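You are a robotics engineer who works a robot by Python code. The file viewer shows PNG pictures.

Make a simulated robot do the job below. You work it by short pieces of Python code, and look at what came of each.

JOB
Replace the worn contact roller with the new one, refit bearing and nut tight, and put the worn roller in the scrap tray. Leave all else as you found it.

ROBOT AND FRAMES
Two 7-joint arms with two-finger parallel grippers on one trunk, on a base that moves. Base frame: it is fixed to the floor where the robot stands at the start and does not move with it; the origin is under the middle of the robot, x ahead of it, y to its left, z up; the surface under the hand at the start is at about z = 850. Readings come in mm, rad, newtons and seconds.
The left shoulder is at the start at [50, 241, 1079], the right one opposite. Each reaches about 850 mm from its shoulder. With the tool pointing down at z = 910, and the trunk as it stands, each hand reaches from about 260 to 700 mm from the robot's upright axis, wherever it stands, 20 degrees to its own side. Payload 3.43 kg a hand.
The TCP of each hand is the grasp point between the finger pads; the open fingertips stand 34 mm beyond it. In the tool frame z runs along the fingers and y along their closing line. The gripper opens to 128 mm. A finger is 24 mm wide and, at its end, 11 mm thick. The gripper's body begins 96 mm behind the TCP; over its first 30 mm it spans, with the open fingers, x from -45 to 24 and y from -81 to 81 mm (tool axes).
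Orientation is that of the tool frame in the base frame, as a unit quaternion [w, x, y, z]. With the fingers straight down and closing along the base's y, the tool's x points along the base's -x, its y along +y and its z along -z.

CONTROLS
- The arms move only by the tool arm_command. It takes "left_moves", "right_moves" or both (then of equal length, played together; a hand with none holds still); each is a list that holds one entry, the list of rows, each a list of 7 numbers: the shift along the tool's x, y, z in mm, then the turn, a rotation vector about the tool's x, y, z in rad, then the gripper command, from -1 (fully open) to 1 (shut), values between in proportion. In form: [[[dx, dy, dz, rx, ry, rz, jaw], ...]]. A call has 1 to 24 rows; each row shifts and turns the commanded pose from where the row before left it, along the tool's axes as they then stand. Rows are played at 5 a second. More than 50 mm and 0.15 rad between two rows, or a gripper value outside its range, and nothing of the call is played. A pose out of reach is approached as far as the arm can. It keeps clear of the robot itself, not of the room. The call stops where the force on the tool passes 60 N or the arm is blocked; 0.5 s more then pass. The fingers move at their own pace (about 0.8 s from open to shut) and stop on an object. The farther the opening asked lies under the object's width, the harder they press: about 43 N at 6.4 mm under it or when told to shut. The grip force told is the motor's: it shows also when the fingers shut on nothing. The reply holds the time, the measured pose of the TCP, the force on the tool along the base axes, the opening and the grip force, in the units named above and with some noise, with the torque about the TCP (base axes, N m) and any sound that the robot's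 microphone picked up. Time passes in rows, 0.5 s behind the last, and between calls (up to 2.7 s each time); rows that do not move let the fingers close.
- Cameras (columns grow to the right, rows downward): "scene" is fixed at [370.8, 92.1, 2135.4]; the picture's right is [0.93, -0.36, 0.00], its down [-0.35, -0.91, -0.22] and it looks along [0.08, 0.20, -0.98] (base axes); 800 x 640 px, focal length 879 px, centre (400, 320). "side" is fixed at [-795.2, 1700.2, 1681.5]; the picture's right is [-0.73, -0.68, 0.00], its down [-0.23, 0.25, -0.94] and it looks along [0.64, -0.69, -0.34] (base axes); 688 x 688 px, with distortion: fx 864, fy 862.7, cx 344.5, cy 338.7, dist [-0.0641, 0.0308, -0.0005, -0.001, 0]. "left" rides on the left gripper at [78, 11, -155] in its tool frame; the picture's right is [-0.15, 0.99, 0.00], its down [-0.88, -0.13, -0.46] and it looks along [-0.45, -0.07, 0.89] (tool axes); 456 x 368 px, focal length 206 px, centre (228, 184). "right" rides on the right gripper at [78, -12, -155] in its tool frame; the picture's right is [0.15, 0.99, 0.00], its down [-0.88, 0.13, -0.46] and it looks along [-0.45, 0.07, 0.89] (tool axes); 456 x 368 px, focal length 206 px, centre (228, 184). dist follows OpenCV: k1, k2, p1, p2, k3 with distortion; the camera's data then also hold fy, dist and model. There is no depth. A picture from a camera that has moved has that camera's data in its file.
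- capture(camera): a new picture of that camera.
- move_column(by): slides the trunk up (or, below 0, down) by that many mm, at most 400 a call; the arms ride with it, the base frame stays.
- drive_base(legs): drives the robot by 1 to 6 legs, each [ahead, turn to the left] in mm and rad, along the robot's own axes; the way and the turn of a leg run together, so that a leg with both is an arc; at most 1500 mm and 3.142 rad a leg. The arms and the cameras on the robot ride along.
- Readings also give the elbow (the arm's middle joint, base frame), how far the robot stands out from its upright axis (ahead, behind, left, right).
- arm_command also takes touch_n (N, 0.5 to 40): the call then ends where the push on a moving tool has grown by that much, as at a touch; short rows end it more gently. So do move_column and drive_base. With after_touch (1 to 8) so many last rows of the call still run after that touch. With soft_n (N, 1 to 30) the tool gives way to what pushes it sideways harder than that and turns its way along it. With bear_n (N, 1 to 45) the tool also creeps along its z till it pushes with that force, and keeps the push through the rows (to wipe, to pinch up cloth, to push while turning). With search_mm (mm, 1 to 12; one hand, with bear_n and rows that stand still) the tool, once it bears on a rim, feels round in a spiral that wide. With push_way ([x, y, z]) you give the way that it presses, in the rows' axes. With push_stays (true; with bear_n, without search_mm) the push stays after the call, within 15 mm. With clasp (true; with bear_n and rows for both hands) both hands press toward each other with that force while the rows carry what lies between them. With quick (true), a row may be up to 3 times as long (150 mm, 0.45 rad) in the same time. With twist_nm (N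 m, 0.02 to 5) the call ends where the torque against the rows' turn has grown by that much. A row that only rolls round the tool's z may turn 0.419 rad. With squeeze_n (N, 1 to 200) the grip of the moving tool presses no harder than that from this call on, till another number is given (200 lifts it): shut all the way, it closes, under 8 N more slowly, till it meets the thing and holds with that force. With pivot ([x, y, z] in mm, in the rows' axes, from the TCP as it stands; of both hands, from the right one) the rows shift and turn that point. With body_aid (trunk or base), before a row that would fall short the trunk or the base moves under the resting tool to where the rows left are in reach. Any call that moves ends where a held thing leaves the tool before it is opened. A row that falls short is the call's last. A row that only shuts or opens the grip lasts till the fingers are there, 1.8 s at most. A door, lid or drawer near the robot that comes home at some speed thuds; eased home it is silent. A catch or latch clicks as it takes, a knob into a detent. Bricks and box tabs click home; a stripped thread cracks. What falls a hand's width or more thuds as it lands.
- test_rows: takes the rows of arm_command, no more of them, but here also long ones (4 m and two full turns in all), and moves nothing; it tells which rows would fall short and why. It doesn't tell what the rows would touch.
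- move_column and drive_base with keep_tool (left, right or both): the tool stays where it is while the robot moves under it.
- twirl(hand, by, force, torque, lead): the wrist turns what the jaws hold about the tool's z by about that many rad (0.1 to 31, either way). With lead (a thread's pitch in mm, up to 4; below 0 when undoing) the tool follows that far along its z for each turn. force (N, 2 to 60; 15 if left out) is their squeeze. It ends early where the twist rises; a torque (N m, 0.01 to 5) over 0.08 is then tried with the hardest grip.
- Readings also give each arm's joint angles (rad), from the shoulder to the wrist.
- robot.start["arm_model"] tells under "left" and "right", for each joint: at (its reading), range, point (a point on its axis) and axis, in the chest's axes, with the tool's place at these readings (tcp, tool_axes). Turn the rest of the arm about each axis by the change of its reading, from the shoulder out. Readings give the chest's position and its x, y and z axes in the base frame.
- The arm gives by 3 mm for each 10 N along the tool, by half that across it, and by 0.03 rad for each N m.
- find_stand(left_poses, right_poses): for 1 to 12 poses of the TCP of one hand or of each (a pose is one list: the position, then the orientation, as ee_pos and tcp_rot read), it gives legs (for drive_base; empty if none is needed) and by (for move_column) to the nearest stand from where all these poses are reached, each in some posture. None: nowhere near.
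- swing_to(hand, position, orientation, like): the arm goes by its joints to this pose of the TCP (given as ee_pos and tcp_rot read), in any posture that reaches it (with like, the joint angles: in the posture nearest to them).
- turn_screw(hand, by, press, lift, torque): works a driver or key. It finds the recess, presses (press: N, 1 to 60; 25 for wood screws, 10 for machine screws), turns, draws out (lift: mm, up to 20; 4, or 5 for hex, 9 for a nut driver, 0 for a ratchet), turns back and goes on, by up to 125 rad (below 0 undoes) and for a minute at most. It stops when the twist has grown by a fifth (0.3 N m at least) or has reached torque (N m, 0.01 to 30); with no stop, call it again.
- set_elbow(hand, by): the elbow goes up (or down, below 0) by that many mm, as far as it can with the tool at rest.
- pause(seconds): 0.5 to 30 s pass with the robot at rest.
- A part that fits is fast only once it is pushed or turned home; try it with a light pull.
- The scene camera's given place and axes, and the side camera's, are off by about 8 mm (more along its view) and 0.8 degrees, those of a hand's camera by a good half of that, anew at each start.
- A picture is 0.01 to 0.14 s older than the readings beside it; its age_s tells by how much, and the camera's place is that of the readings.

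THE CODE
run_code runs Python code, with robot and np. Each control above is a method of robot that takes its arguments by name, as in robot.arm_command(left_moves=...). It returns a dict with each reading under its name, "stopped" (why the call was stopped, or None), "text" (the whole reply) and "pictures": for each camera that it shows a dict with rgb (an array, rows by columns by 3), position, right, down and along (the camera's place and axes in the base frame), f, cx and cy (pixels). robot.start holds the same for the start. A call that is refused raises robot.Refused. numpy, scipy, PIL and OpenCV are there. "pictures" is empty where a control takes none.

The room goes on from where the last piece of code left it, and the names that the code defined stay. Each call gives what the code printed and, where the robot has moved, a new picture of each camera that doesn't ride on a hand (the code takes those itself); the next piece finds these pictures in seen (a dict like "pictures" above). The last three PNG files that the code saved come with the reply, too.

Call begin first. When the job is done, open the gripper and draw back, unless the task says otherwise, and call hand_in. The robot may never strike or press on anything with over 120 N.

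Request:
begin()

```text
The code runs in /workdir/runs/start0.
clock: 0.0
left_ee_pos: [373.2, 467.8, 1143.1]
left_tcp_rot: [0.0, 0.0, 1.0, 0.0]
left_ft_force: [0.8, -0.7, 0.6]
left_moment: [0.02, -0.01, 0.0]
left_gripper_width: 127.8
left_finger_force: 0.0
left_joint angles: [-0.124, 2.236, 0.417, 1.381, 2.206, -1.894, 0.103]
left_elbow: [91.7, 481.6, 1273.6]
right_ee_pos: [369.0, 52.7, 1111.5]
right_tcp_rot: [0.0, 0.0, 1.0, 0.0]
right_ft_force: [0.5, -0.3, 0.2]
right_moment: [0.0, -0.02, -0.02]
right_gripper_width: 128.1
right_finger_force: 0.0
right_joint angles: [2.0, -0.03, -1.192, 1.297, -1.218, 2.011, -1.653]
right_elbow: [329.2, -212.8, 1214.1]
trunk travel left (down, up): [-250.0, 151.0]
robot x, y, heading: [-0.3, -0.8, 0.001]
stands out: [418.0, 280.0, 549.0, 297.0]
chest position: [0.6, -0.9, 1078.8]
chest axes: [[1.0, 0.0, 0.0], [0.0, 1.0, 0.0], [0.0, 0.0, 1.0]]
at 0 s; pictures: scene, side
```

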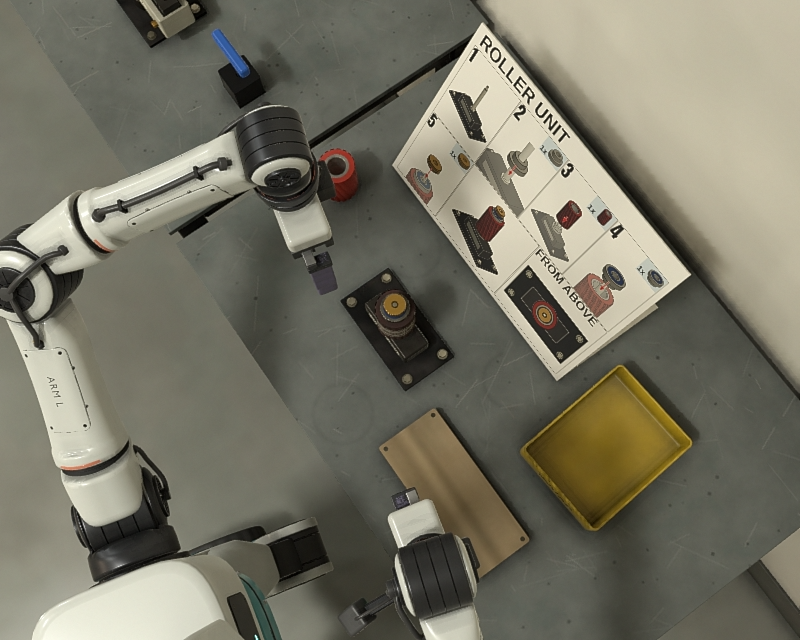

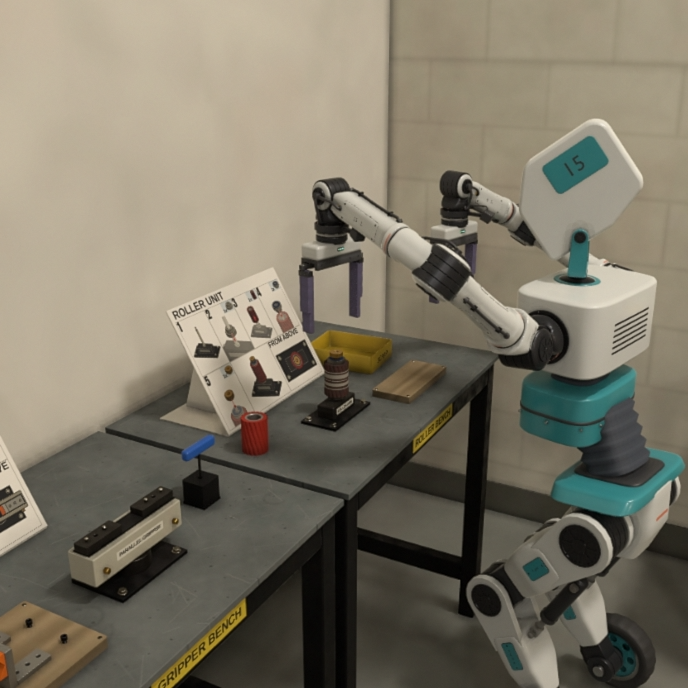

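```python
from PIL import Image
import numpy as np, cv2
print(robot.start.keys())
P=robot.start['pictures']
for k,v in P.items(): print(k,{a:(b if a!='rgb' else b.shape) for a,b in v.items()})
def crop(img,box,s,name):
    im=Image.fromarray(img).crop(box); im=im.resize((int(im.width*s),int(im.height*s)),Image.BICUBIC); im.save(name)
crop(P['scene']['rgb'],(380,10,700,390),3,'a.png')
crop(P['side']['rgb'],(150,250,460,480),4,'b.png')
l=robot.capture(camera='left'); print(l['text'])
r=robot.capture(camera='right')
Image.fromarray(np.hstack([l['pictures']['left']['rgb'],r['pictures']['right']['rgb']])).resize((1824,736),Image.BICUBIC).save('c.png')
print(robot.start['arm_model'])
```

```text
dict_keys(['stopped', 'text', 'clock', 'left_ee_pos', 'left_tcp_rot', 'left_ft_force', 'left_moment', 'left_gripper_width', 'left_finger_force', 'left_joint angles', 'left_elbow', 'right_ee_pos', 'right_tcp_rot', 'right_ft_force', 'right_moment', 'right_gripper_width', 'right_finger_force', 'right_joint angles', 'right_elbow', 'trunk travel left (down, up)', 'robot x, y, heading', 'stands out', 'chest position', 'chest axes', 'pictures', 'arm_model'])
scene {'position': array([ 370.8,   92.1, 2135.4]), 'right': array([ 0.9319, -0.3627,  0.    ]), 'down': array([-0.354 , -0.9096, -0.2175]), 'along': array([ 0.0789,  0.2027, -0.9761]), 'f': 879.2, 'cx': 400.0, 'cy': 320.0, 'age_s': 0.048, 'rgb': (640, 800, 3)}
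right {'position': array([ 290.2,   41.3, 1267.6]), 'right': array([-1.459e-01,  9.893e-01, -3.000e-04]), 'down': array([0.8811, 0.13  , 0.4548]), 'along': array([ 0.45  ,  0.0661, -0.8906]), 'f': 205.7, 'cx': 228.0, 'cy': 184.0, 'age_s': 0.046, 'rgb': (368, 456, 3)}
left {'position': array([ 295.5,  479.5, 1298.9]), 'right': array([1.466e-01, 9.892e-01, 2.000e-04]), 'down': array([ 0.8808, -0.1306,  0.455 ]), 'along': array([ 0.4501, -0.0665, -0.8904]), 'f': 205.7, 'cx': 228.0, 'cy': 184.0, 'age_s': 0.03, 'rgb': (368, 456, 3)}
side {'position': array([-795.2, 1700.2, 1681.5]), 'right': array([-0.7344, -0.6787,  0.    ]), 'down': array([-0.2289,  0.2476, -0.9414]), 'along': array([ 0.639 , -0.6914, -0.3372]), 'f': 864.0, 'cx': 344.5, 'cy': 338.7, 'fy': 862.7, 'dist': array([-0.0641,  0.0308, -0.0005, -0.001 ,  0.    ]), 'model': 'radial', 'age_s': 0.033, 'rgb': (688, 688, 3)}
taken
{'left': {'at': [-0.12305, 2.23577, 0.41783, 1.37986, 2.20575, -1.89333, 0.10263], 'range': [[-1.15192, 2.96706], [-0.40143, 2.56563], [-2.56563, 2.56563], [0.03491, 2.51327], [-2.86234, 2.86234], [-2.00713, 2.00713], [-3.00197, 3.00197]], 'point': [[50.0, 176.8, 0.0], [50.0, 241.2, 0.0], [57.0, 314.3, 57.0], [92.4, 480.1, 193.9], [180.9, 487.2, 235.6], [373.3, 467.5, 300.4], [373.4, 467.5, 245.4]], 'axis': [[0.0, -1.0, 0.0], [0.9924, 0.0, -0.1228], [-0.0758, -0.7869, -0.6124], [0.3144, 0.564, -0.7636], [-0.9434, 0.0965, -0.3172], [-0.1018, -0.9948, 0.0], [-0.0002, 0.0, 1.0]], 'slides': [False, False, False, False, False, False, False], 'tcp': [373.4, 467.5, 64.4], 'tool_axes': [[-1.0, -0.0006, -0.0002], [-0.0006, 1.0, 0.0], [0.0002, 0.0, -1.0]]}, 'right': {'at': [1.99945, -0.03002, -1.19154, 1.29695, -1.21859, 2.00992, -1.65213], 'range': [[-1.15192, 2.96706], [-0.40143, 2.56563], [-2.56563,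 2.56563], [0.03491, 2.51327], [-2.86234, 2.86234], [-2.00713, 2.00713], [-3.00197, 3.00197]], 'point': [[50.0, -176.7, 0.0], [50.0, -241.1, 0.0], [134.5, -238.4, 38.6], [328.2, -213.3, 135.3], [353.8, -131.2, 182.4], [368.7, 52.9, 269.2], [368.7, 52.9, 214.2]], 'axis': [[0.0, -1.0, 0.0], [0.4156, 0.0, -0.9095], [0.9091, 0.0299, 0.4154], [-0.376, -0.3701, 0.8495], [0.0734, 0.902, 0.4254], [-0.9967, 0.0811, 0.0002], [-0.0001, 0.0003, -1.0]], 'slides': [False, False, False, False, False, False, False], 'tcp': [368.7, 52.9, 33.2], 'tool_axes': [[-1.0, -0.0002, 0.0001], [-0.0002, 1.0, 0.0003], [-0.0001, 0.0003, -1.0]]}}
at 0 s; pictures: a.png, b.png, c.png
```

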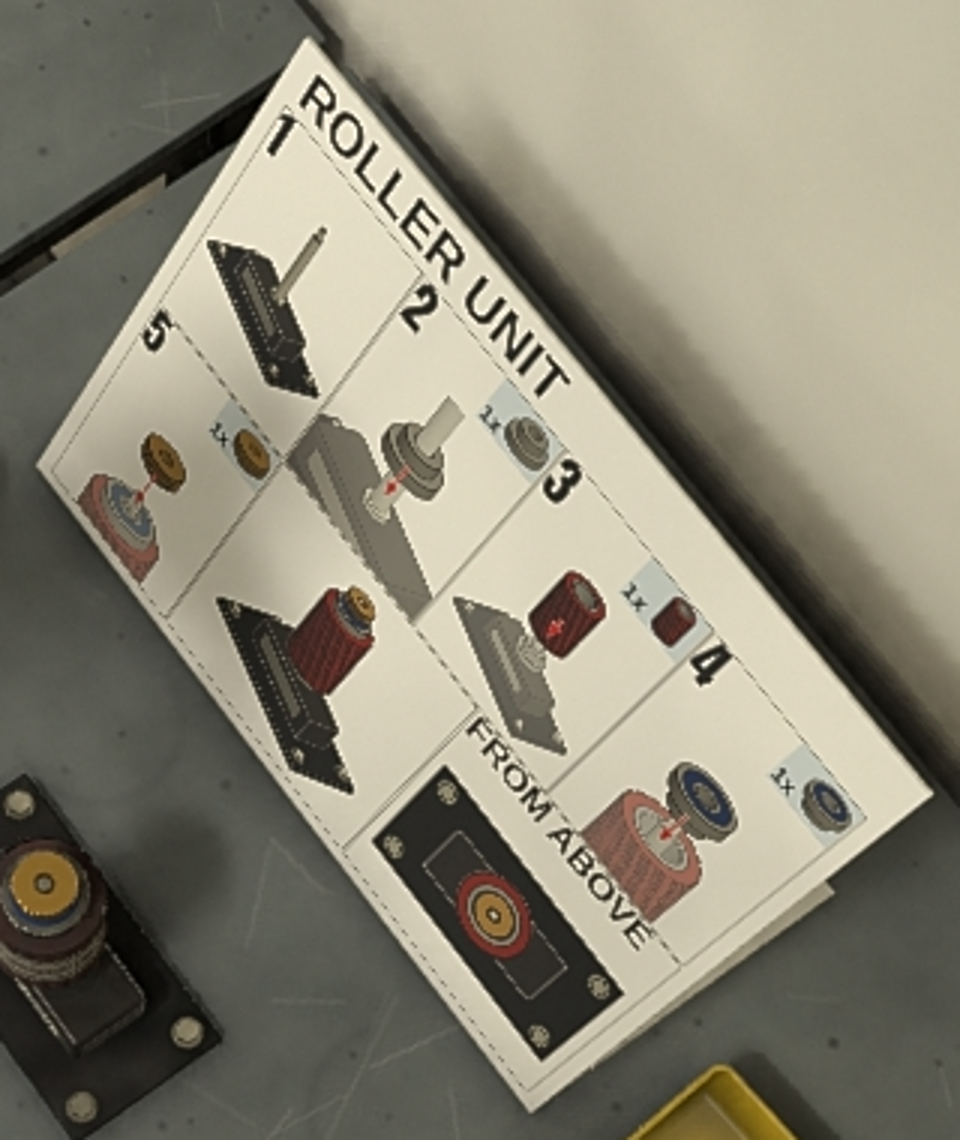

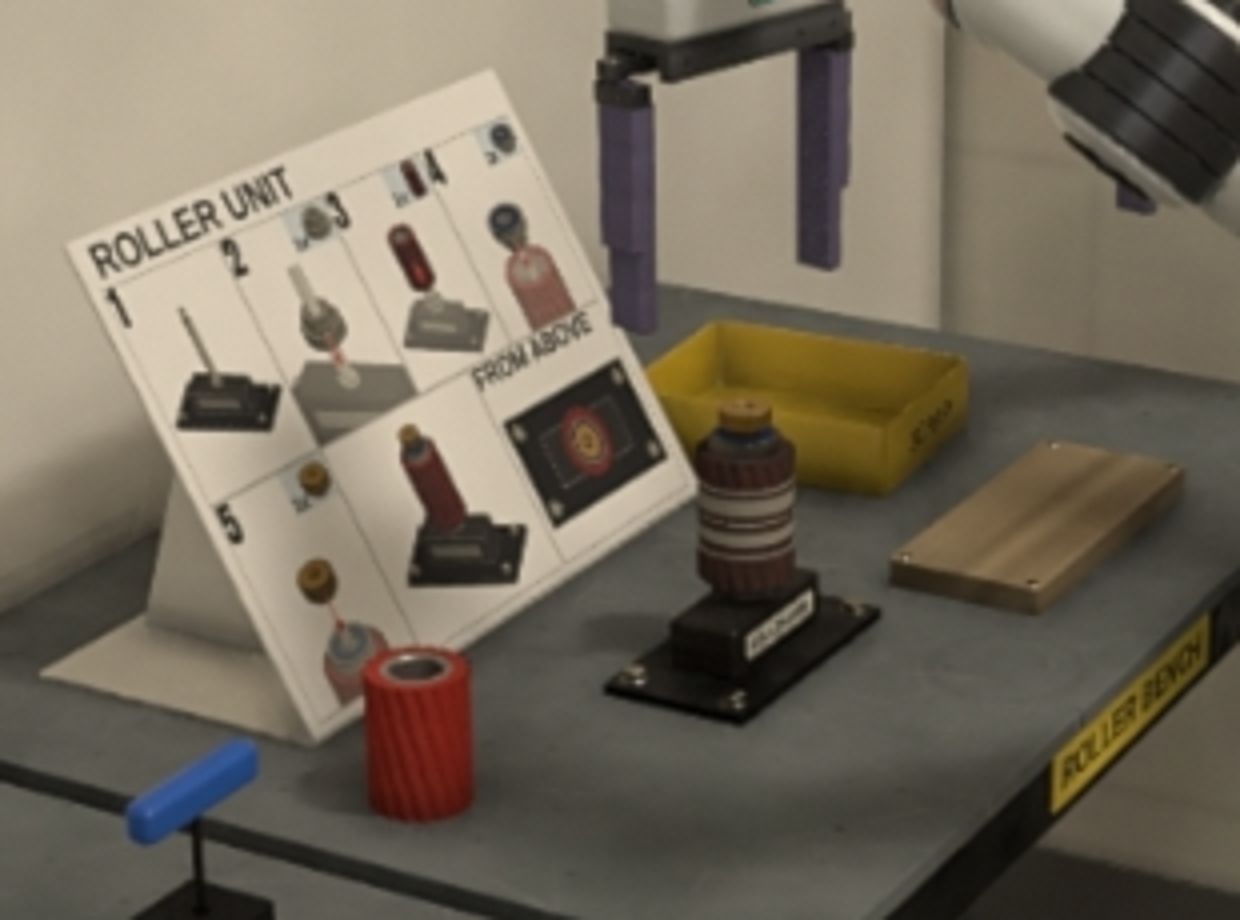

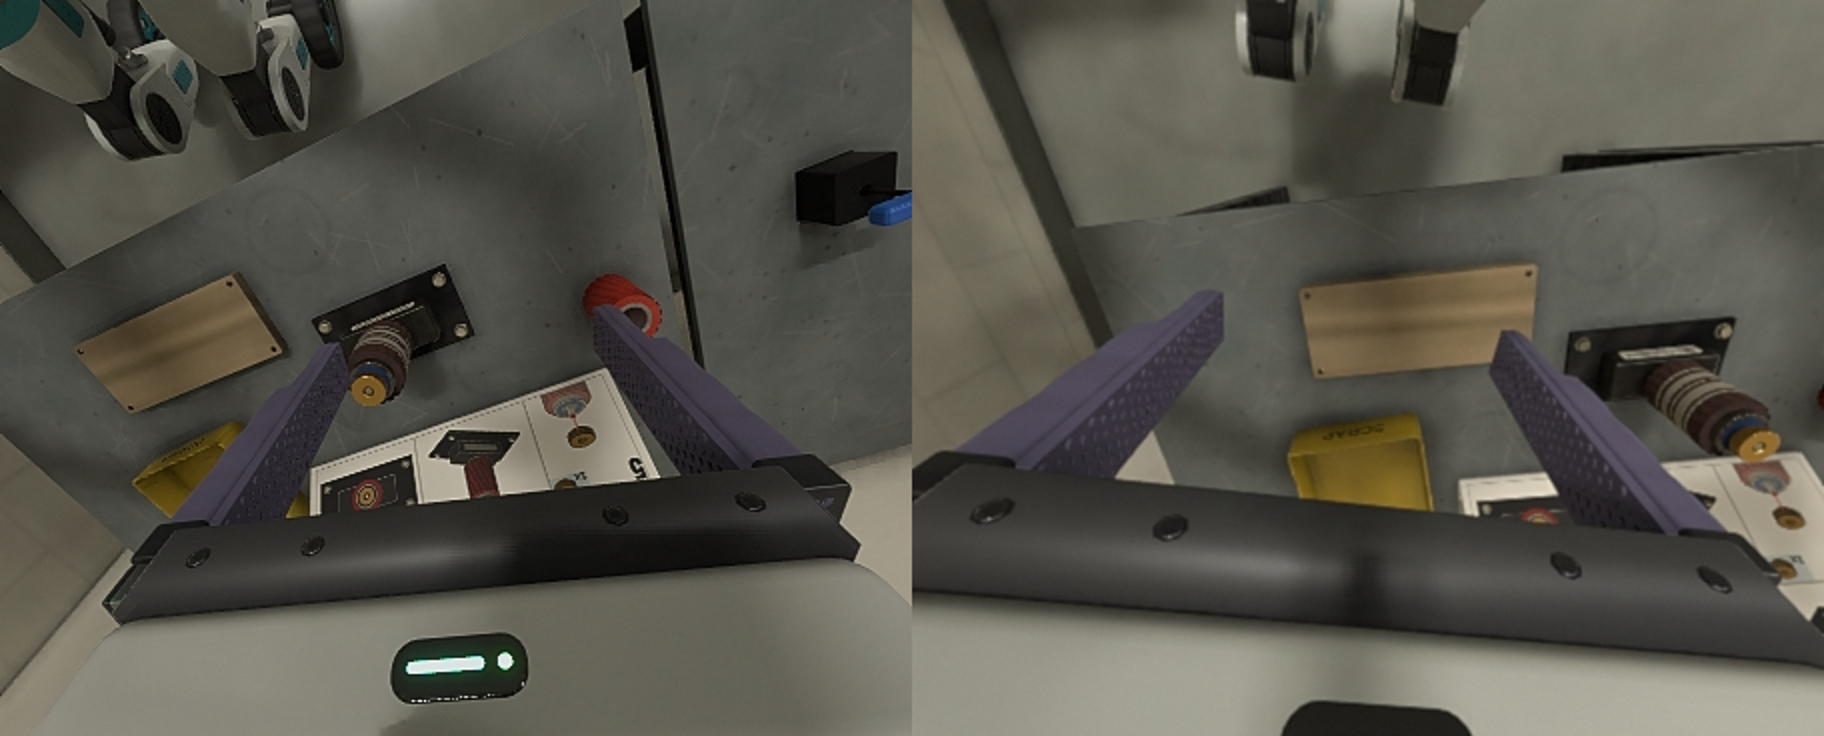

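```python
from scipy.spatial.transform import Rotation as R
def ray(c,u,v):
    if 'dist' in c and c['dist'] is not None:
        K=np.array([[c['f'],0,c['cx']],[0,c['fy'],c['cy']],[0,0,1]])
        x,y=cv2.undistortPoints(np.array([[[u,v]]],float),K,np.array(c['dist'],float))[0,0]
    else:
        x,y=(u-c['cx'])/c['f'],(v-c['cy'])/c['f']
    d=x*np.array(c['right'])+y*np.array(c['down'])+np.array(c['along'])
    return np.array(c['position'],float),d/np.linalg.norm(d)
def proj(c,p):
    d=np.array(p,float)-c['position']; z=d@c['along']; x=d@c['right']/z; y=d@c['down']/z
    if 'dist' in c and c['dist'] is not None:
        k1,k2,p1,p2,k3=c['dist']; r2=x*x+y*y; s=1+k1*r2+k2*r2*r2+k3*r2**3
        x,y=x*s+2*p1*x*y+p2*(r2+2*x*x), y*s+p1*(r2+2*y*y)+2*p2*x*y
        return np.array([c['cx']+c['f']*x,c['cy']+c['fy']*y])
    return np.array([c['cx']+c['f']*x,c['cy']+c['f']*y])
def tri(obs):
    A=np.zeros((3,3));b=np.zeros(3)
    for c,u,v in obs:
        o,d=ray(c,u,v);M=np.eye(3)-np.outer(d,d);A+=M;b+=M@o
    p=np.linalg.solve(A,b)
    return p.round(1),[ (proj(c,p)-[u,v]).round(1) for c,u,v in obs]
def onz(c,u,v,z):
    o,d=ray(c,u,v); return (o+d*(z-o[2])/d[2]).round(1)
L0=l['pictures']['left'];R0=r['pictures']['right'];S0=P['scene'];D0=P['side']
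print('nut',tri([(S0,394.7,304.7),(D0,336.5,352),(L0,184.5,195),(R0,423,221.5)]))
print('nut',tri([(L0,184.5,195),(R0,423,221.5)]))
print('nut',tri([(S0,394.7,304.7),(D0,336.5,352)]))
print('newroller',tri([(S0,338,165),(D0,254.5,416.5),(L0,317,159)]))
print('board',[onz(S0,*p,865) for p in [(435,407),(379,447),(530,540)]])
print('tray',[onz(S0,*p,890) for p in [(620,365),(692,443),(592,531),(521,452)]])
print('poster',[onz(S0,*p,850) for p in [(392,165),(557,380)]])
print('poster top',tri([(S0,482,22),(D0,166.5,311)]),tri([(S0,691,274),(D0,273,267)]))
print('plate',[onz(S0,*p,855) for p in [(388,267),(341,301),(406,390),(454,357)]])
crop(S0['rgb'],(300,130,480,400),4,'a.png')
```

```text
nut (array([456.8, 370.8, 995.8]), [array([-10.4, -11.7]), array([ 0.4, -0.1]), array([-5.9, -0.2]), array([-11.8,   2.5])])
nut (array([ 451.1,  383. , 1000.9]), [array([-0.3, -2.6]), array([-0.3,  2.6])])
nut (array([467.6, 355.2, 987.6]), [array([ 1.4, -2.5]), array([1.6, 0.3])])
newroller (array([464.8, 615.8, 913.8]), [array([-6.9, -9.2]), array([-0.1,  1. ]), array([-8.9,  3. ])])
board [array([473.9, 217.2, 865. ]), array([377.7, 192.9, 865. ]), array([528.7,  -4.7, 865. ])]
tray [array([741.6, 174.6, 890. ]), array([790.1,  36.4, 890. ]), array([609.9, -22.7, 890. ]), array([560.9, 112.1, 890. ])]
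poster [array([552.9, 594.3, 850. ]), array([657.7, 190.5, 850. ])]
poster top (array([ 703. ,  644.2, 1100.9]), [array([ 1.7, -4.4]), array([2.4, 1.3])]) (array([ 808.1,  233.6, 1102.1]), [array([ 1.2, -2.2]), array([1.1, 0.4])])
plate [array([487.2, 441.1, 855. ]), array([402.5, 417.3, 855. ]), array([444.4, 256.8, 855. ]), array([528.4, 276.8, 855. ])]
at 0 s; pictures: a.png
```

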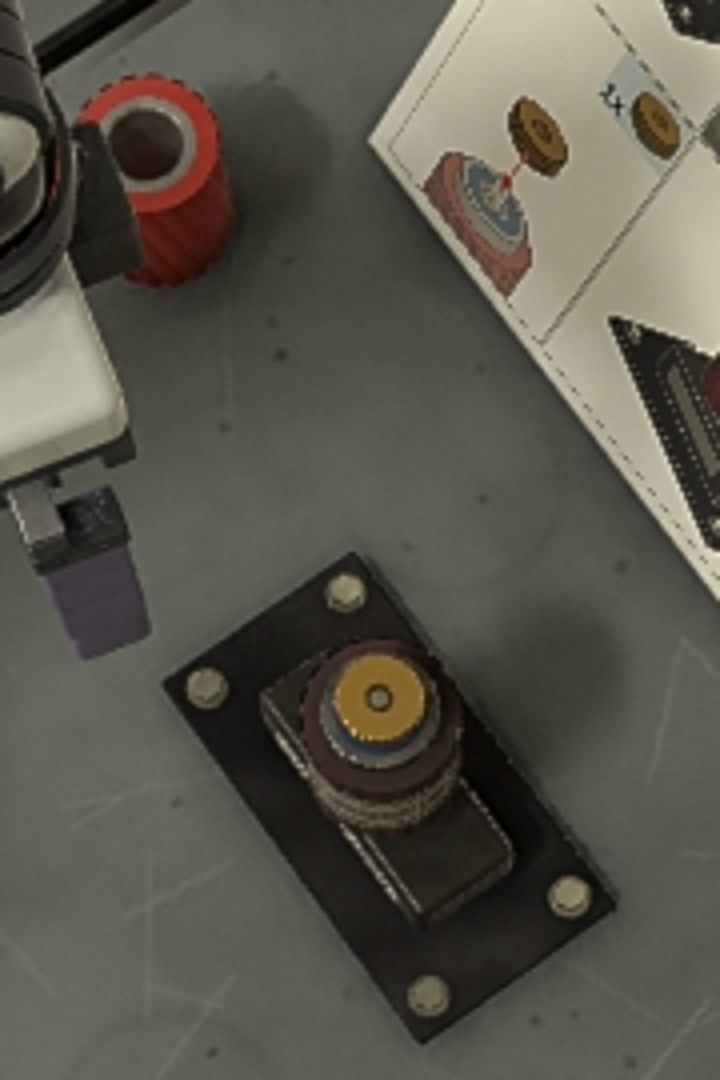

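```python
state=dict(robot.start)
def Rq(q): return R.from_quat([q[1],q[2],q[3],q[0]])
def qR(r):
    x,y,z,w=r.as_quat(); return [float(w),float(x),float(y),float(z)]
def down(yaw): return R.from_euler('z',yaw)*Rq([0,0,1,0])
def upd(res):
    for k,v in res.items():
        if k!='pictures': state[k]=v
    return res
def pose(h): return np.array(state[h+'_ee_pos'],float),Rq(state[h+'_tcp_rot'])
def yaw_of(h):
    m=pose(h)[1].as_matrix(); return float(np.arctan2(-m[1,0],-m[0,0]))
jaw={'left':-1.0,'right':-1.0}
def jw(w): return float(np.clip(1-2*w/128,-1,1))
def rows_to(p0,r0,p1,r1,j,step=30,astep=0.12,n=None):
    dr=(r0.inv()*r1).as_rotvec(); dp=np.array(p1,float)-p0
    if n is None: n=max(1,int(np.ceil(max(np.linalg.norm(dp)/step,np.linalg.norm(dr)/astep))))
    rows=[]
    for i in range(n):
        ri=r0*R.from_rotvec(dr*i/n)
        rows.append([float(x) for x in list(ri.inv().apply(dp/n))+list(dr/n)]+[j])
    return rows
def brief(h,res=None):
    p,r=pose(h); z=r.as_matrix()[:,2]
    print(h,'t',state['clock'],'p',p,'yaw %.3f'%yaw_of(h),'tilt',z[:2].round(3),'F',state[h+'_ft_force'],'M',state[h+'_moment'],'w',state[h+'_gripper_width'],'gf',state[h+'_finger_force'],'stop:',state['stopped'])
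    if res is not None:
        for ln in res['text'].split('\n'):
            if not any(ln.startswith(s) for s in ('left_','right_','clock','trunk','robot x','stands','chest')): print('   >',ln)
def cmd(h,rows,**kw):
    res=upd(robot.arm_command(**{h+'_moves':[rows]},**kw)); return res
def move(h,p1,r1=None,j=None,step=30,astep=0.12,quiet=False,hold=0,**kw):
    p0,r0=pose(h)
    if r1 is None: r1=r0
    if j is not None: jaw[h]=j
    rows=rows_to(p0,r0,p1,r1,jaw[h],step,astep)+[[0,0,0,0,0,0,jaw[h]]]*hold
    while rows:
        res=cmd(h,rows[:24],**kw); rows=rows[24:]
        if res['stopped']: break
    if not quiet: brief(h,res)
    return res
views=[]
def cap(h,name=None,s=2):
    res=robot.capture(camera=h); c=res['pictures'][h]; c=dict(c); c['tcp']=pose(h); c['hand']=h
    views.append(c)
    if name: crop(c['rgb'],(0,0,456,368),s,name)
    return c
print(robot.capture(camera='left').keys())
res=move('left',[450,378,1075],down(0))
print(res['text'])
c=cap('left','a.png',3)
```

```text
dict_keys(['stopped', 'text', 'taken', 'pictures'])
left t 1.5 p [ 450.9  377.8 1075.5] yaw 0.002 tilt [-0.002  0.002] F [0.2, -0.5, 0.6] M [-0.03, 0.0, -0.01] w 127.8 gf 0.1 stop: None
   > left joints allow a turn about the tool's z of: [3.491, -2.793]
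clock: 1.5
left_ee_pos: [450.9, 377.8, 1075.5]
left_tcp_rot: [-0.001, -0.001, 1.0, 0.001]
left_ft_force: [0.2, -0.5, 0.6]
left_moment: [-0.03, 0.0, -0.01]
left_gripper_width: 127.8
left_finger_force: 0.1
left_joint angles: [-0.424, 2.377, 0.545, 1.452, 2.286, -1.627, 0.295]
left_elbow: [161.1, 447.6, 1282.9]
right_ee_pos: [368.9, 53.0, 1111.5]
right_tcp_rot: [0.0, 0.0, 1.0, 0.0]
right_ft_force: [0.1, -0.9, -0.8]
right_moment: [-0.02, -0.01, 0.02]
right_gripper_width: 128.1
right_finger_force: 0.1
right_joint angles: [1.998, -0.03, -1.192, 1.299, -1.22, 2.009, -1.651]
right_elbow: [329.2, -212.8, 1214.1]
left joints allow a turn about the tool's z of: [3.491, -2.793]
trunk travel left (down, up): [-250.0, 151.0]
robot x, y, heading: [-0.3, -0.8, 0.001]
stands out: [496.0, 280.0, 519.0, 296.0]
chest position: [-1.1, 0.2, 1079.9]
chest axes: [[1.0, 0.0001, 0.0001], [-0.0001, 1.0, -0.0002], [-0.0001, 0.0002, 1.0]]
at 2 s; pictures: scene, side, a.png
```

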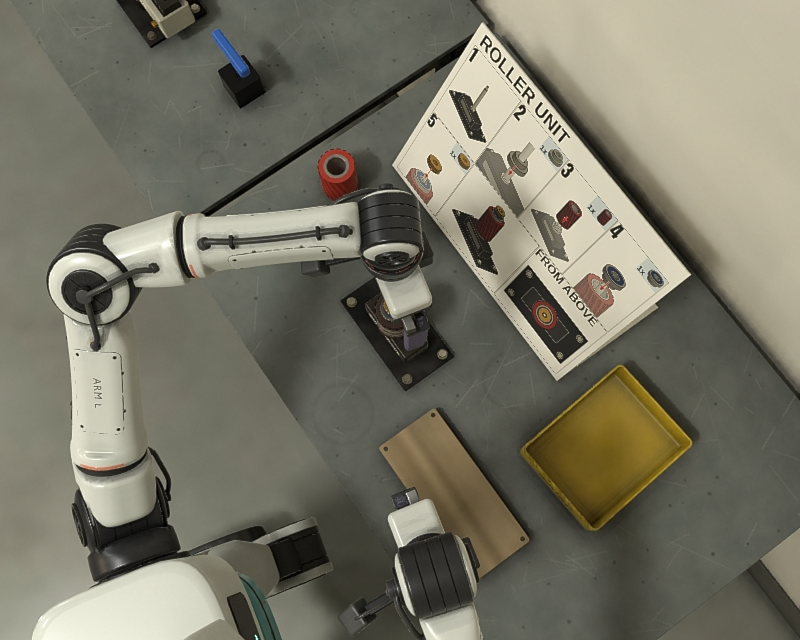

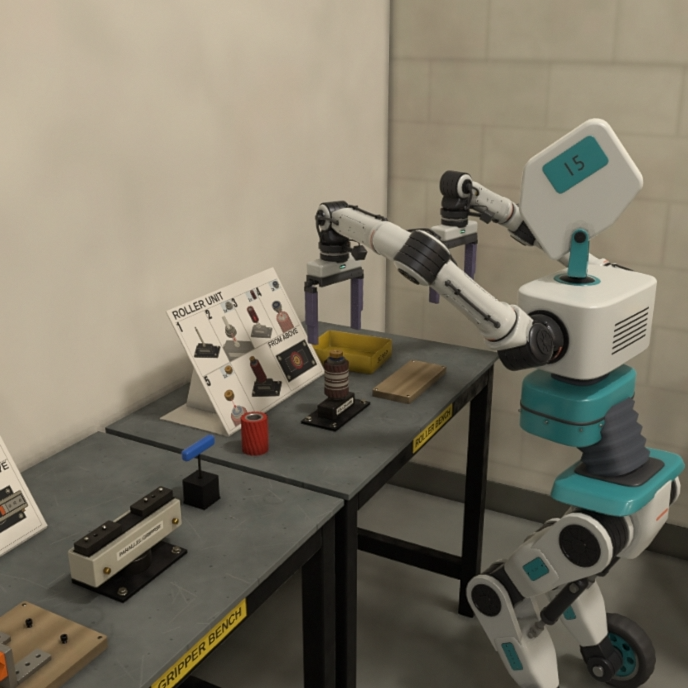

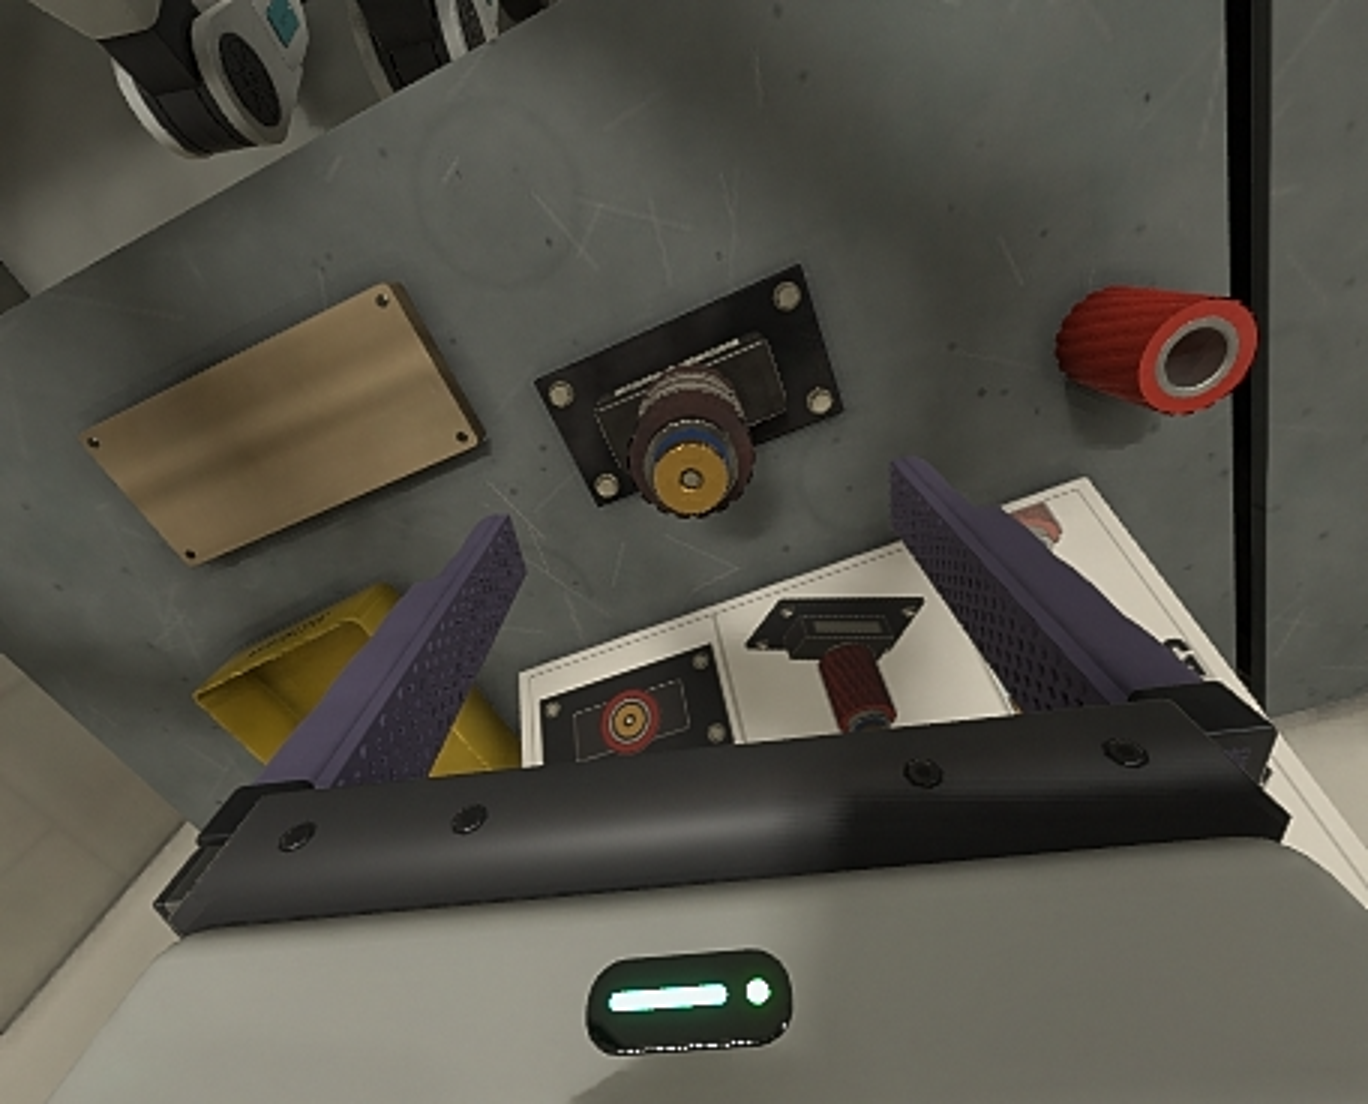

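```python
for p,y in [([452,378,1045],0.8),([452,378,1045],1.5),([452,378,1045],0.0),([452,378,1045],-0.8),([452,378,1045],-1.5),([420,300,1080],-0.5),([400,450,1080],0.0)]:
    move('left',p,down(y),hold=2); cap('left')
def sheet(cs,name,box=(0,0,456,368),s=1,cols=3):
    ims=[np.array(Image.fromarray(c['rgb']).crop(box).resize((int((box[2]-box[0])*s),int((box[3]-box[1])*s)),Image.BICUBIC)) for c in cs]
    while len(ims)%cols: ims.append(np.zeros_like(ims[0]))
    Image.fromarray(np.vstack([np.hstack(ims[i:i+cols]) for i in range(0,len(ims),cols)])).save(name)
sheet(views,'a.png',(0,0,456,280),1.3,3)
```

```text
left t 3.7 p [ 450.4  377.4 1042.5] yaw 0.797 tilt [ 0.003 -0.001] F [0.7, -0.6, -0.5] M [-0.02, 0.0, 0.01] w 127.8 gf 0.1 stop: None
   > left joints allow a turn about the tool's z of: [4.189, -1.92]
left t 5.4 p [ 451.8  378.2 1046.3] yaw 1.501 tilt [0. 0.] F [0.4, 0.0, 0.1] M [0.0, -0.01, -0.01] w 127.8 gf 0.0 stop: None
   > left joints allow a turn about the tool's z of: [4.887, -1.222]
left t 8.5 p [ 453.9  378.  1045.2] yaw 0.004 tilt [ 0.004 -0.006] F [0.2, 0.2, 0.4] M [-0.04, 0.01, 0.0] w 127.8 gf 0.1 stop: None
   > left joints allow a turn about the tool's z of: [3.491, -2.793]
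left t 10.4 p [ 449.9  377.3 1045.5] yaw -0.804 tilt [-0.002  0.005] F [0.3, -0.1, -0.3] M [0.0, 0.01, 0.0] w 127.8 gf 0.1 stop: None
   > left joints allow a turn about the tool's z of: [2.618, -3.665]
left t 12.1 p [ 452.8  379.9 1045.5] yaw -1.501 tilt [-0.004 -0.002] F [0.2, 0.6, 0.1] M [0.02, 0.0, 0.03] w 127.8 gf 0.1 stop: None
   > left joints allow a turn about the tool's z of: [1.92, -4.363]
left t 14.4 p [ 419.1  298.1 1079.6] yaw -0.495 tilt [-0.001  0.004] F [-0.2, 0.5, 0.1] M [0.01, 0.01, -0.04] w 127.8 gf 0.1 stop: None
   > left joints allow a turn about the tool's z of: [3.316, -2.967]
left t 16.3 p [ 401.5  451.2 1080.2] yaw -0.004 tilt [ 0.004 -0.006] F [0.1, -0.3, -0.1] M [-0.02, -0.03, -0.01] w 127.8 gf 0.1 stop: None
   > left joints allow a turn about the tool's z of: [3.316, -2.967]
at 16 s; pictures: scene, side, a.png
```

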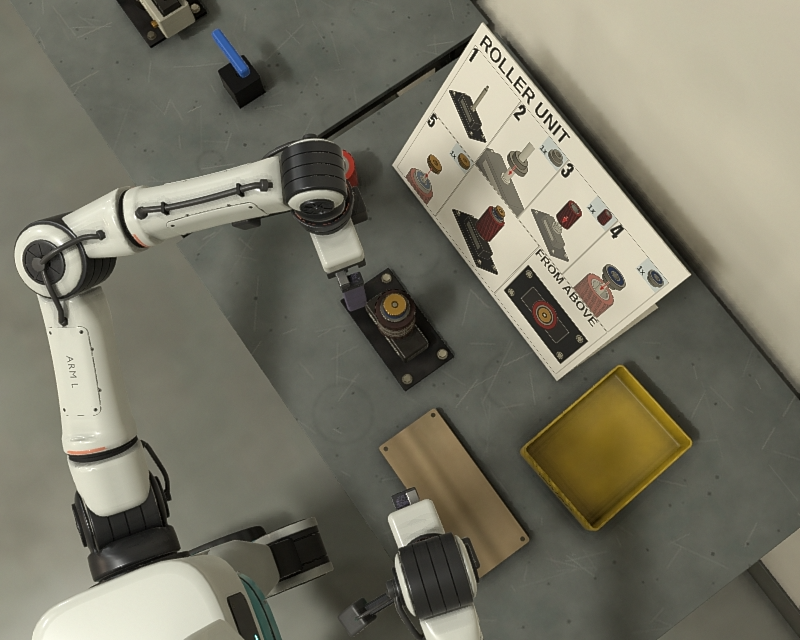

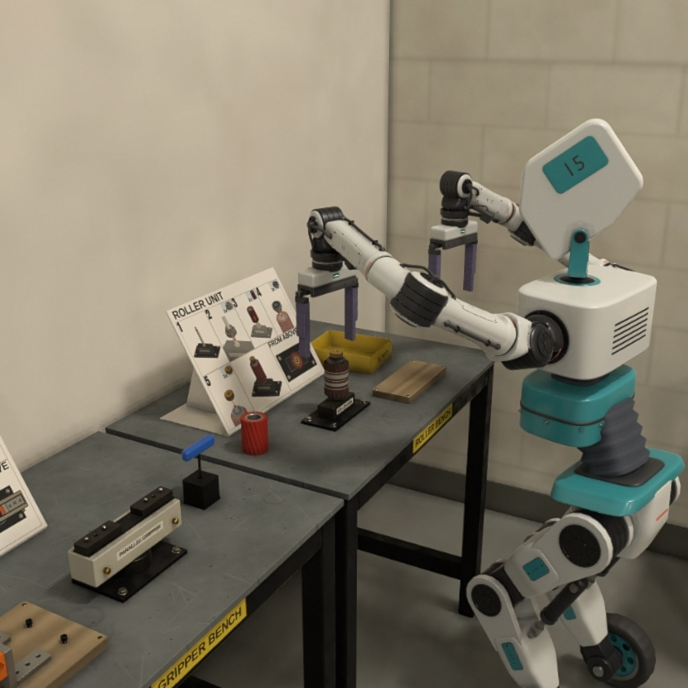

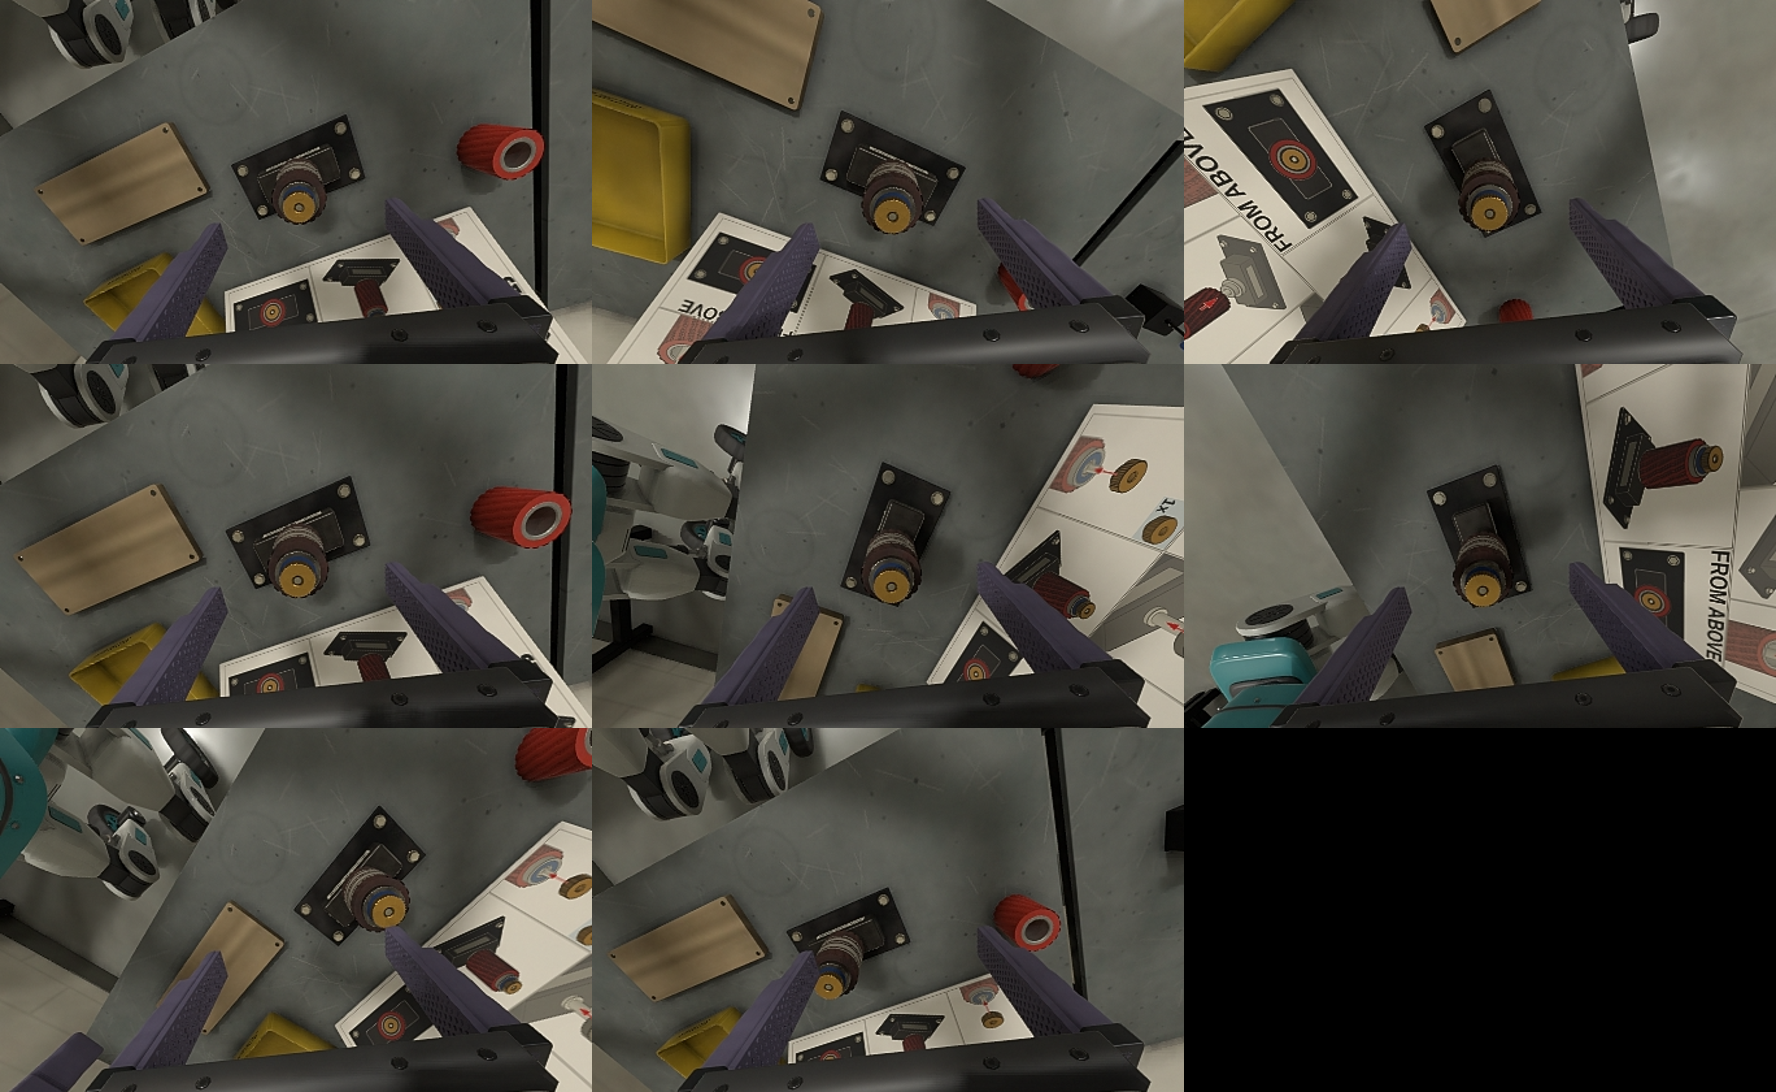

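```python
from scipy import ndimage as ndi
from scipy.optimize import least_squares
v0=views[0]; v7=views[7]; v6=views[6]
# rough points from view 0 by heights
feat={'b1':onz(v0,787/3,296/3,858),'b2':onz(v0,819/3,401/3,858),'b3':onz(v0,607/3,486/3,858),'b4':onz(v0,560/3,393/3,858),
'h1':onz(v0,382/3,300/3,864),'h2':onz(v0,462/3,437/3,864),'h3':onz(v0,189/3,554/3,864),'h4':onz(v0,93/3,442/3,864),'nut':onz(v0,691/3,479/3,998)}
print(feat)
def nutblob(c,uv,rad=30):
    im=c['rgb'].astype(float); 
    s=4; u0,v0=int(uv[0])-rad,int(uv[1])-rad
    sub=cv2.resize(im[max(v0,0):v0+2*rad,max(u0,0):u0+2*rad],None,fx=s,fy=s,interpolation=cv2.INTER_CUBIC)
    m=(sub[...,0]-sub[...,2]>55)&(sub[...,1]-sub[...,2]>35)
    lab,n=ndi.label(m); k=1+np.argmax(ndi.sum(m,lab,range(1,n+1))); m=lab==k
    f=ndi.binary_fill_holes(m); hole=f&~m
    lab,n=ndi.label(hole); k=1+np.argmax(ndi.sum(hole,lab,range(1,n+1))); hole=lab==k
    cy,cx=ndi.center_of_mass(hole)
    return np.array([max(u0,0)+(cx+.5)/s,max(v0,0)+(cy+.5)/s]),np.sqrt(f.sum()/np.pi)/s,np.sqrt(hole.sum()/np.pi)/s
def blob(c,uv,sign,rad=8):
    g=c['rgb'].astype(float).mean(2); u,v=int(round(uv[0])),int(round(uv[1]))
    if u<rad+1 or v<rad+1 or u>455-rad or v>367-rad: return None
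    s=4; sub=cv2.resize(g[v-rad:v+rad+1,u-rad:u+rad+1],None,fx=s,fy=s,interpolation=cv2.INTER_CUBIC)
    if sign>0: m=sub>75
    else: m=sub<0.65*np.median(sub)
    lab,n=ndi.label(ndi.binary_fill_holes(m)); best=None
    for k in range(1,n+1):
        mm=lab==k
        if mm[0].any() or mm[-1].any() or mm[:,0].any() or mm[:,-1].any(): continue
        a=mm.sum()/s/s
        if (sign>0 and not 25<a<130) or (sign<0 and not 3<a<35): continue
        cy,cx=ndi.center_of_mass(mm); p=np.array([u-rad+(cx+.5)/s,v-rad+(cy+.5)/s])
        if best is None or np.linalg.norm(p-uv)<np.linalg.norm(best-uv): best=p
    return best
obs=[]
for i,c in enumerate(views):
    for k,p in feat.items():
        uv=proj(c,p)
        if k=='nut': q=nutblob(c,uv)[0]
        else: q=blob(c,uv,1 if k[0]=='b' else -1,10 if k[0]=='b' else 7)
        if q is not None: obs.append((i,k,q))
print(len(obs))
def corr(c,x):
    M=np.array([c['right'],c['down'],c['along']]).T
    M2=M@R.from_rotvec(x[3:6]).as_matrix()
    d=dict(c); d['position']=c['position']+M@x[:3]; d['right'],d['down'],d['along']=M2.T
    return d
keys=list(feat)
def resf(x):
    r=[]
    for i,k,q in obs:
        r+=list(proj(corr(views[i],x),x[6+3*keys.index(k):9+3*keys.index(k)])-q)
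    return np.array(r+list(x[:3]/4*0.3)+list(x[3:6]/0.008*0.3))
x0=np.concatenate([np.zeros(6)]+[feat[k] for k in keys])
sol=least_squares(resf,x0,loss='soft_l1',f_scale=0.4)
X=sol.x; print(X[:6].round(4)); 
for j,k in enumerate(keys): print(k,X[6+3*j:9+3*j].round(1))
rr=resf(X)[:-6].reshape(-1,2); print(np.sqrt((rr**2).mean()))
for o,e in zip(obs,rr): 
    if np.abs(e).max()>0.5 or o[1]=='nut': print(o[0],o[1],e.round(2))
J=sol.jac; C=np.linalg.inv(J.T@J)*0.3**2; print(np.sqrt(np.diag(C)).round(3))
```

```text
{'b1': array([410.3, 441.3, 858. ]), 'b2': array([471.9, 456.3, 858. ]), 'b3': array([506.9, 318.6, 858. ]), 'b4': array([444.5, 302.6, 858. ]), 'h1': array([379.2, 218.4, 864. ]), 'h2': array([460.7, 238.4, 864. ]), 'h3': array([511.8,  32.7, 864. ]), 'h4': array([431. ,  13.3, 864. ]), 'nut': array([458.8, 378.7, 998. ])}
47
[-3.2759e+00 -8.3329e+00 -2.5283e+00  2.4000e-03 -8.4000e-03 -4.8000e-03]
b1 [400.1 436.8 857.5]
b2 [463.5 452.9 854.7]
b3 [498.7 312.5 852.9]
b4 [435.9 297.  854.7]
h1 [370.1 215.4 865.1]
h2 [451.6 233.  861.2]
h3 [505.3  22.8 859. ]
h4 [423.1   1.7 859. ]
nut [449.6 375.1 995.3]
0.6307494964443287
0 b2 [0.56 0.39]
0 h1 [1.44 0.08]
0 h2 [0.54 0.16]
0 h3 [0.56 0.17]
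0 h4 [0.62 0.12]
0 nut [0.36 0.34]
1 nut [-0.41  0.51]
2 nut [0.2  0.11]
3 b1 [-1.08 -0.07]
3 b4 [-0.68 -0.08]
3 nut [-1.04 -0.37]
4 b1 [0.32 0.64]
4 nut [ 0.03 -0.18]
5 nut [0.58 0.33]
6 b3 [ 0.07 -0.73]
6 b4 [-0.02 -0.65]
6 h1 [-2.02  4.36]
6 nut [ 0.01 -0.58]
7 h3 [-0.61 -0.07]
7 h4 [-1.   -0.35]
7 nut [-0.08 -0.43]
[6.200e-01 2.417e+00 4.501e+00 2.000e-03 2.000e-03 3.000e-03 3.880e-01
 4.230e-01 5.211e+00 5.800e-01 5.290e-01 5.369e+00 1.560e+00 6.670e-01
 6.416e+00 5.540e-01 5.730e-01 5.576e+00 5.800e-01 1.471e+00 5.496e+00
 6.510e-01 1.020e+00 5.293e+00 2.053e+00 4.554e+00 6.691e+00 1.528e+00
 7.778e+00 8.424e+00 2.200e-01 2.110e-01 5.048e+00]
at 16 s; pictures: none, as the robot has not moved
```

```python
CAL=X[:6].copy()
rt=R.from_euler('y',-0.75)*down(0)
print(rt.as_matrix().round(2))
p0,r0=pose('left')
print(robot.test_rows(left_moves=[rows_to(p0,r0,[440,375,1060],rt,-1,n=4)+rows_to(np.array([440,375,1060.]),rt,[445,375,1010],rt,-1,n=1)])['text'])
```

```text
[[-0.73  0.    0.68]
 [ 0.    1.    0.  ]
 [-0.68  0.   -0.73]]
every row is in reach
at 16 s; pictures: scene, side
```

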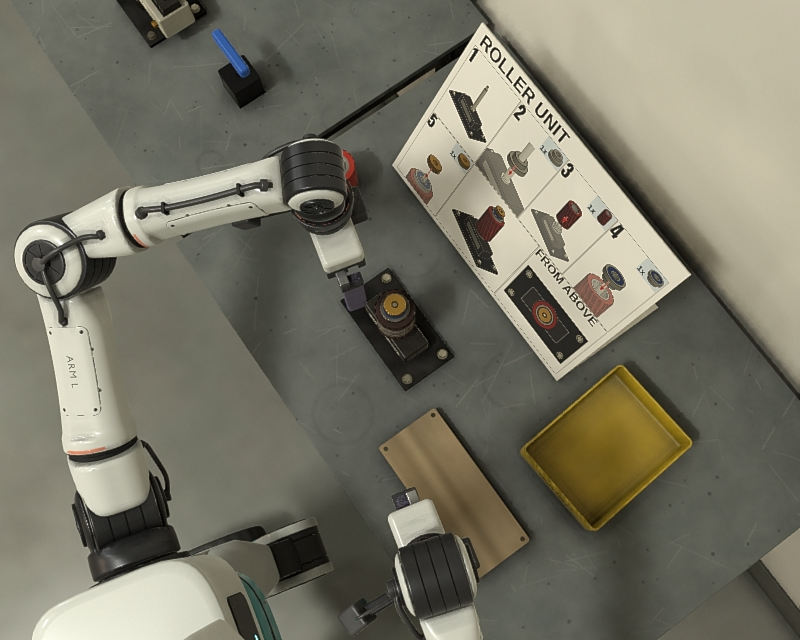

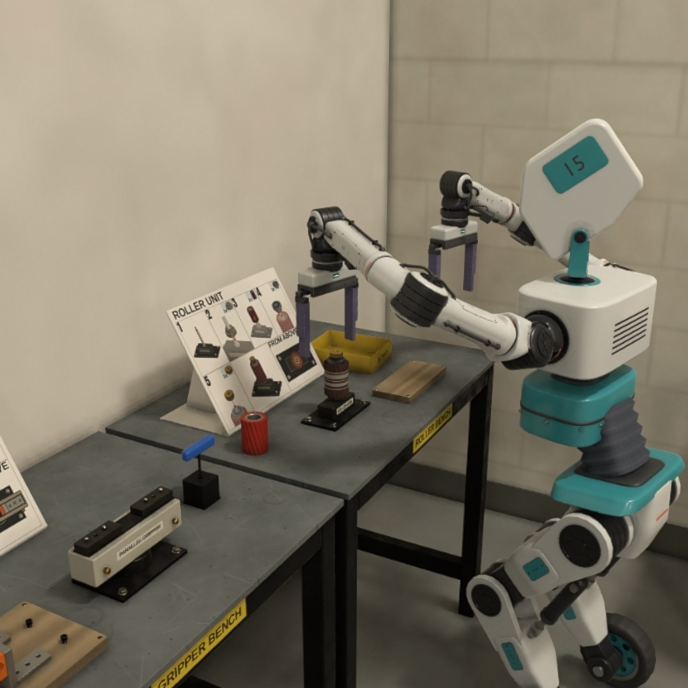

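```python
move('left',[440,375,1060],rt)
move('left',[465,375,1005],rt,step=15,hold=3)
c=cap('left'); crop(c['rgb'],(150,60,310,230),6,'a.png')
print(corr(c,CAL)['position'], state['left_elbow'])
cc=corr(c,CAL)
for z in range(860,1011,10): print(z,((proj(cc,[449.6,375.1,z])-[150,60])*6).round())
```

```text
left t 18.2 p [ 440.1  374.9 1057.9] yaw 0.007 tilt [0.681 0.004] F [-0.5, 0.5, -0.1] M [-0.03, 0.0, 0.01] w 127.8 gf 0.1 stop: None
   > left joints allow a turn about the tool's z of: [3.665, -2.269]
left t 19.6 p [ 463.5  374.9 1007.5] yaw -0.002 tilt [ 0.682 -0.003] F [-0.9, -0.2, -0.2] M [-0.01, 0.0, 0.02] w 127.8 gf 0.2 stop: None
   > left joints allow a turn about the tool's z of: [3.665, -2.269]
[ 296.20070581  385.12187058 1062.26054297] [75.0, 552.5, 1101.0]
860 [408. -41.]
870 [413.   1.]
880 [417.  44.]
890 [422.  89.]
900 [426. 135.]
910 [431. 183.]
920 [437. 232.]
930 [442. 284.]
940 [447. 337.]
950 [453. 392.]
960 [459. 450.]
970 [465. 509.]
980 [472. 571.]
990 [478. 636.]
1000 [485. 703.]
1010 [493. 773.]
at 20 s; pictures: scene, side, a.png
```

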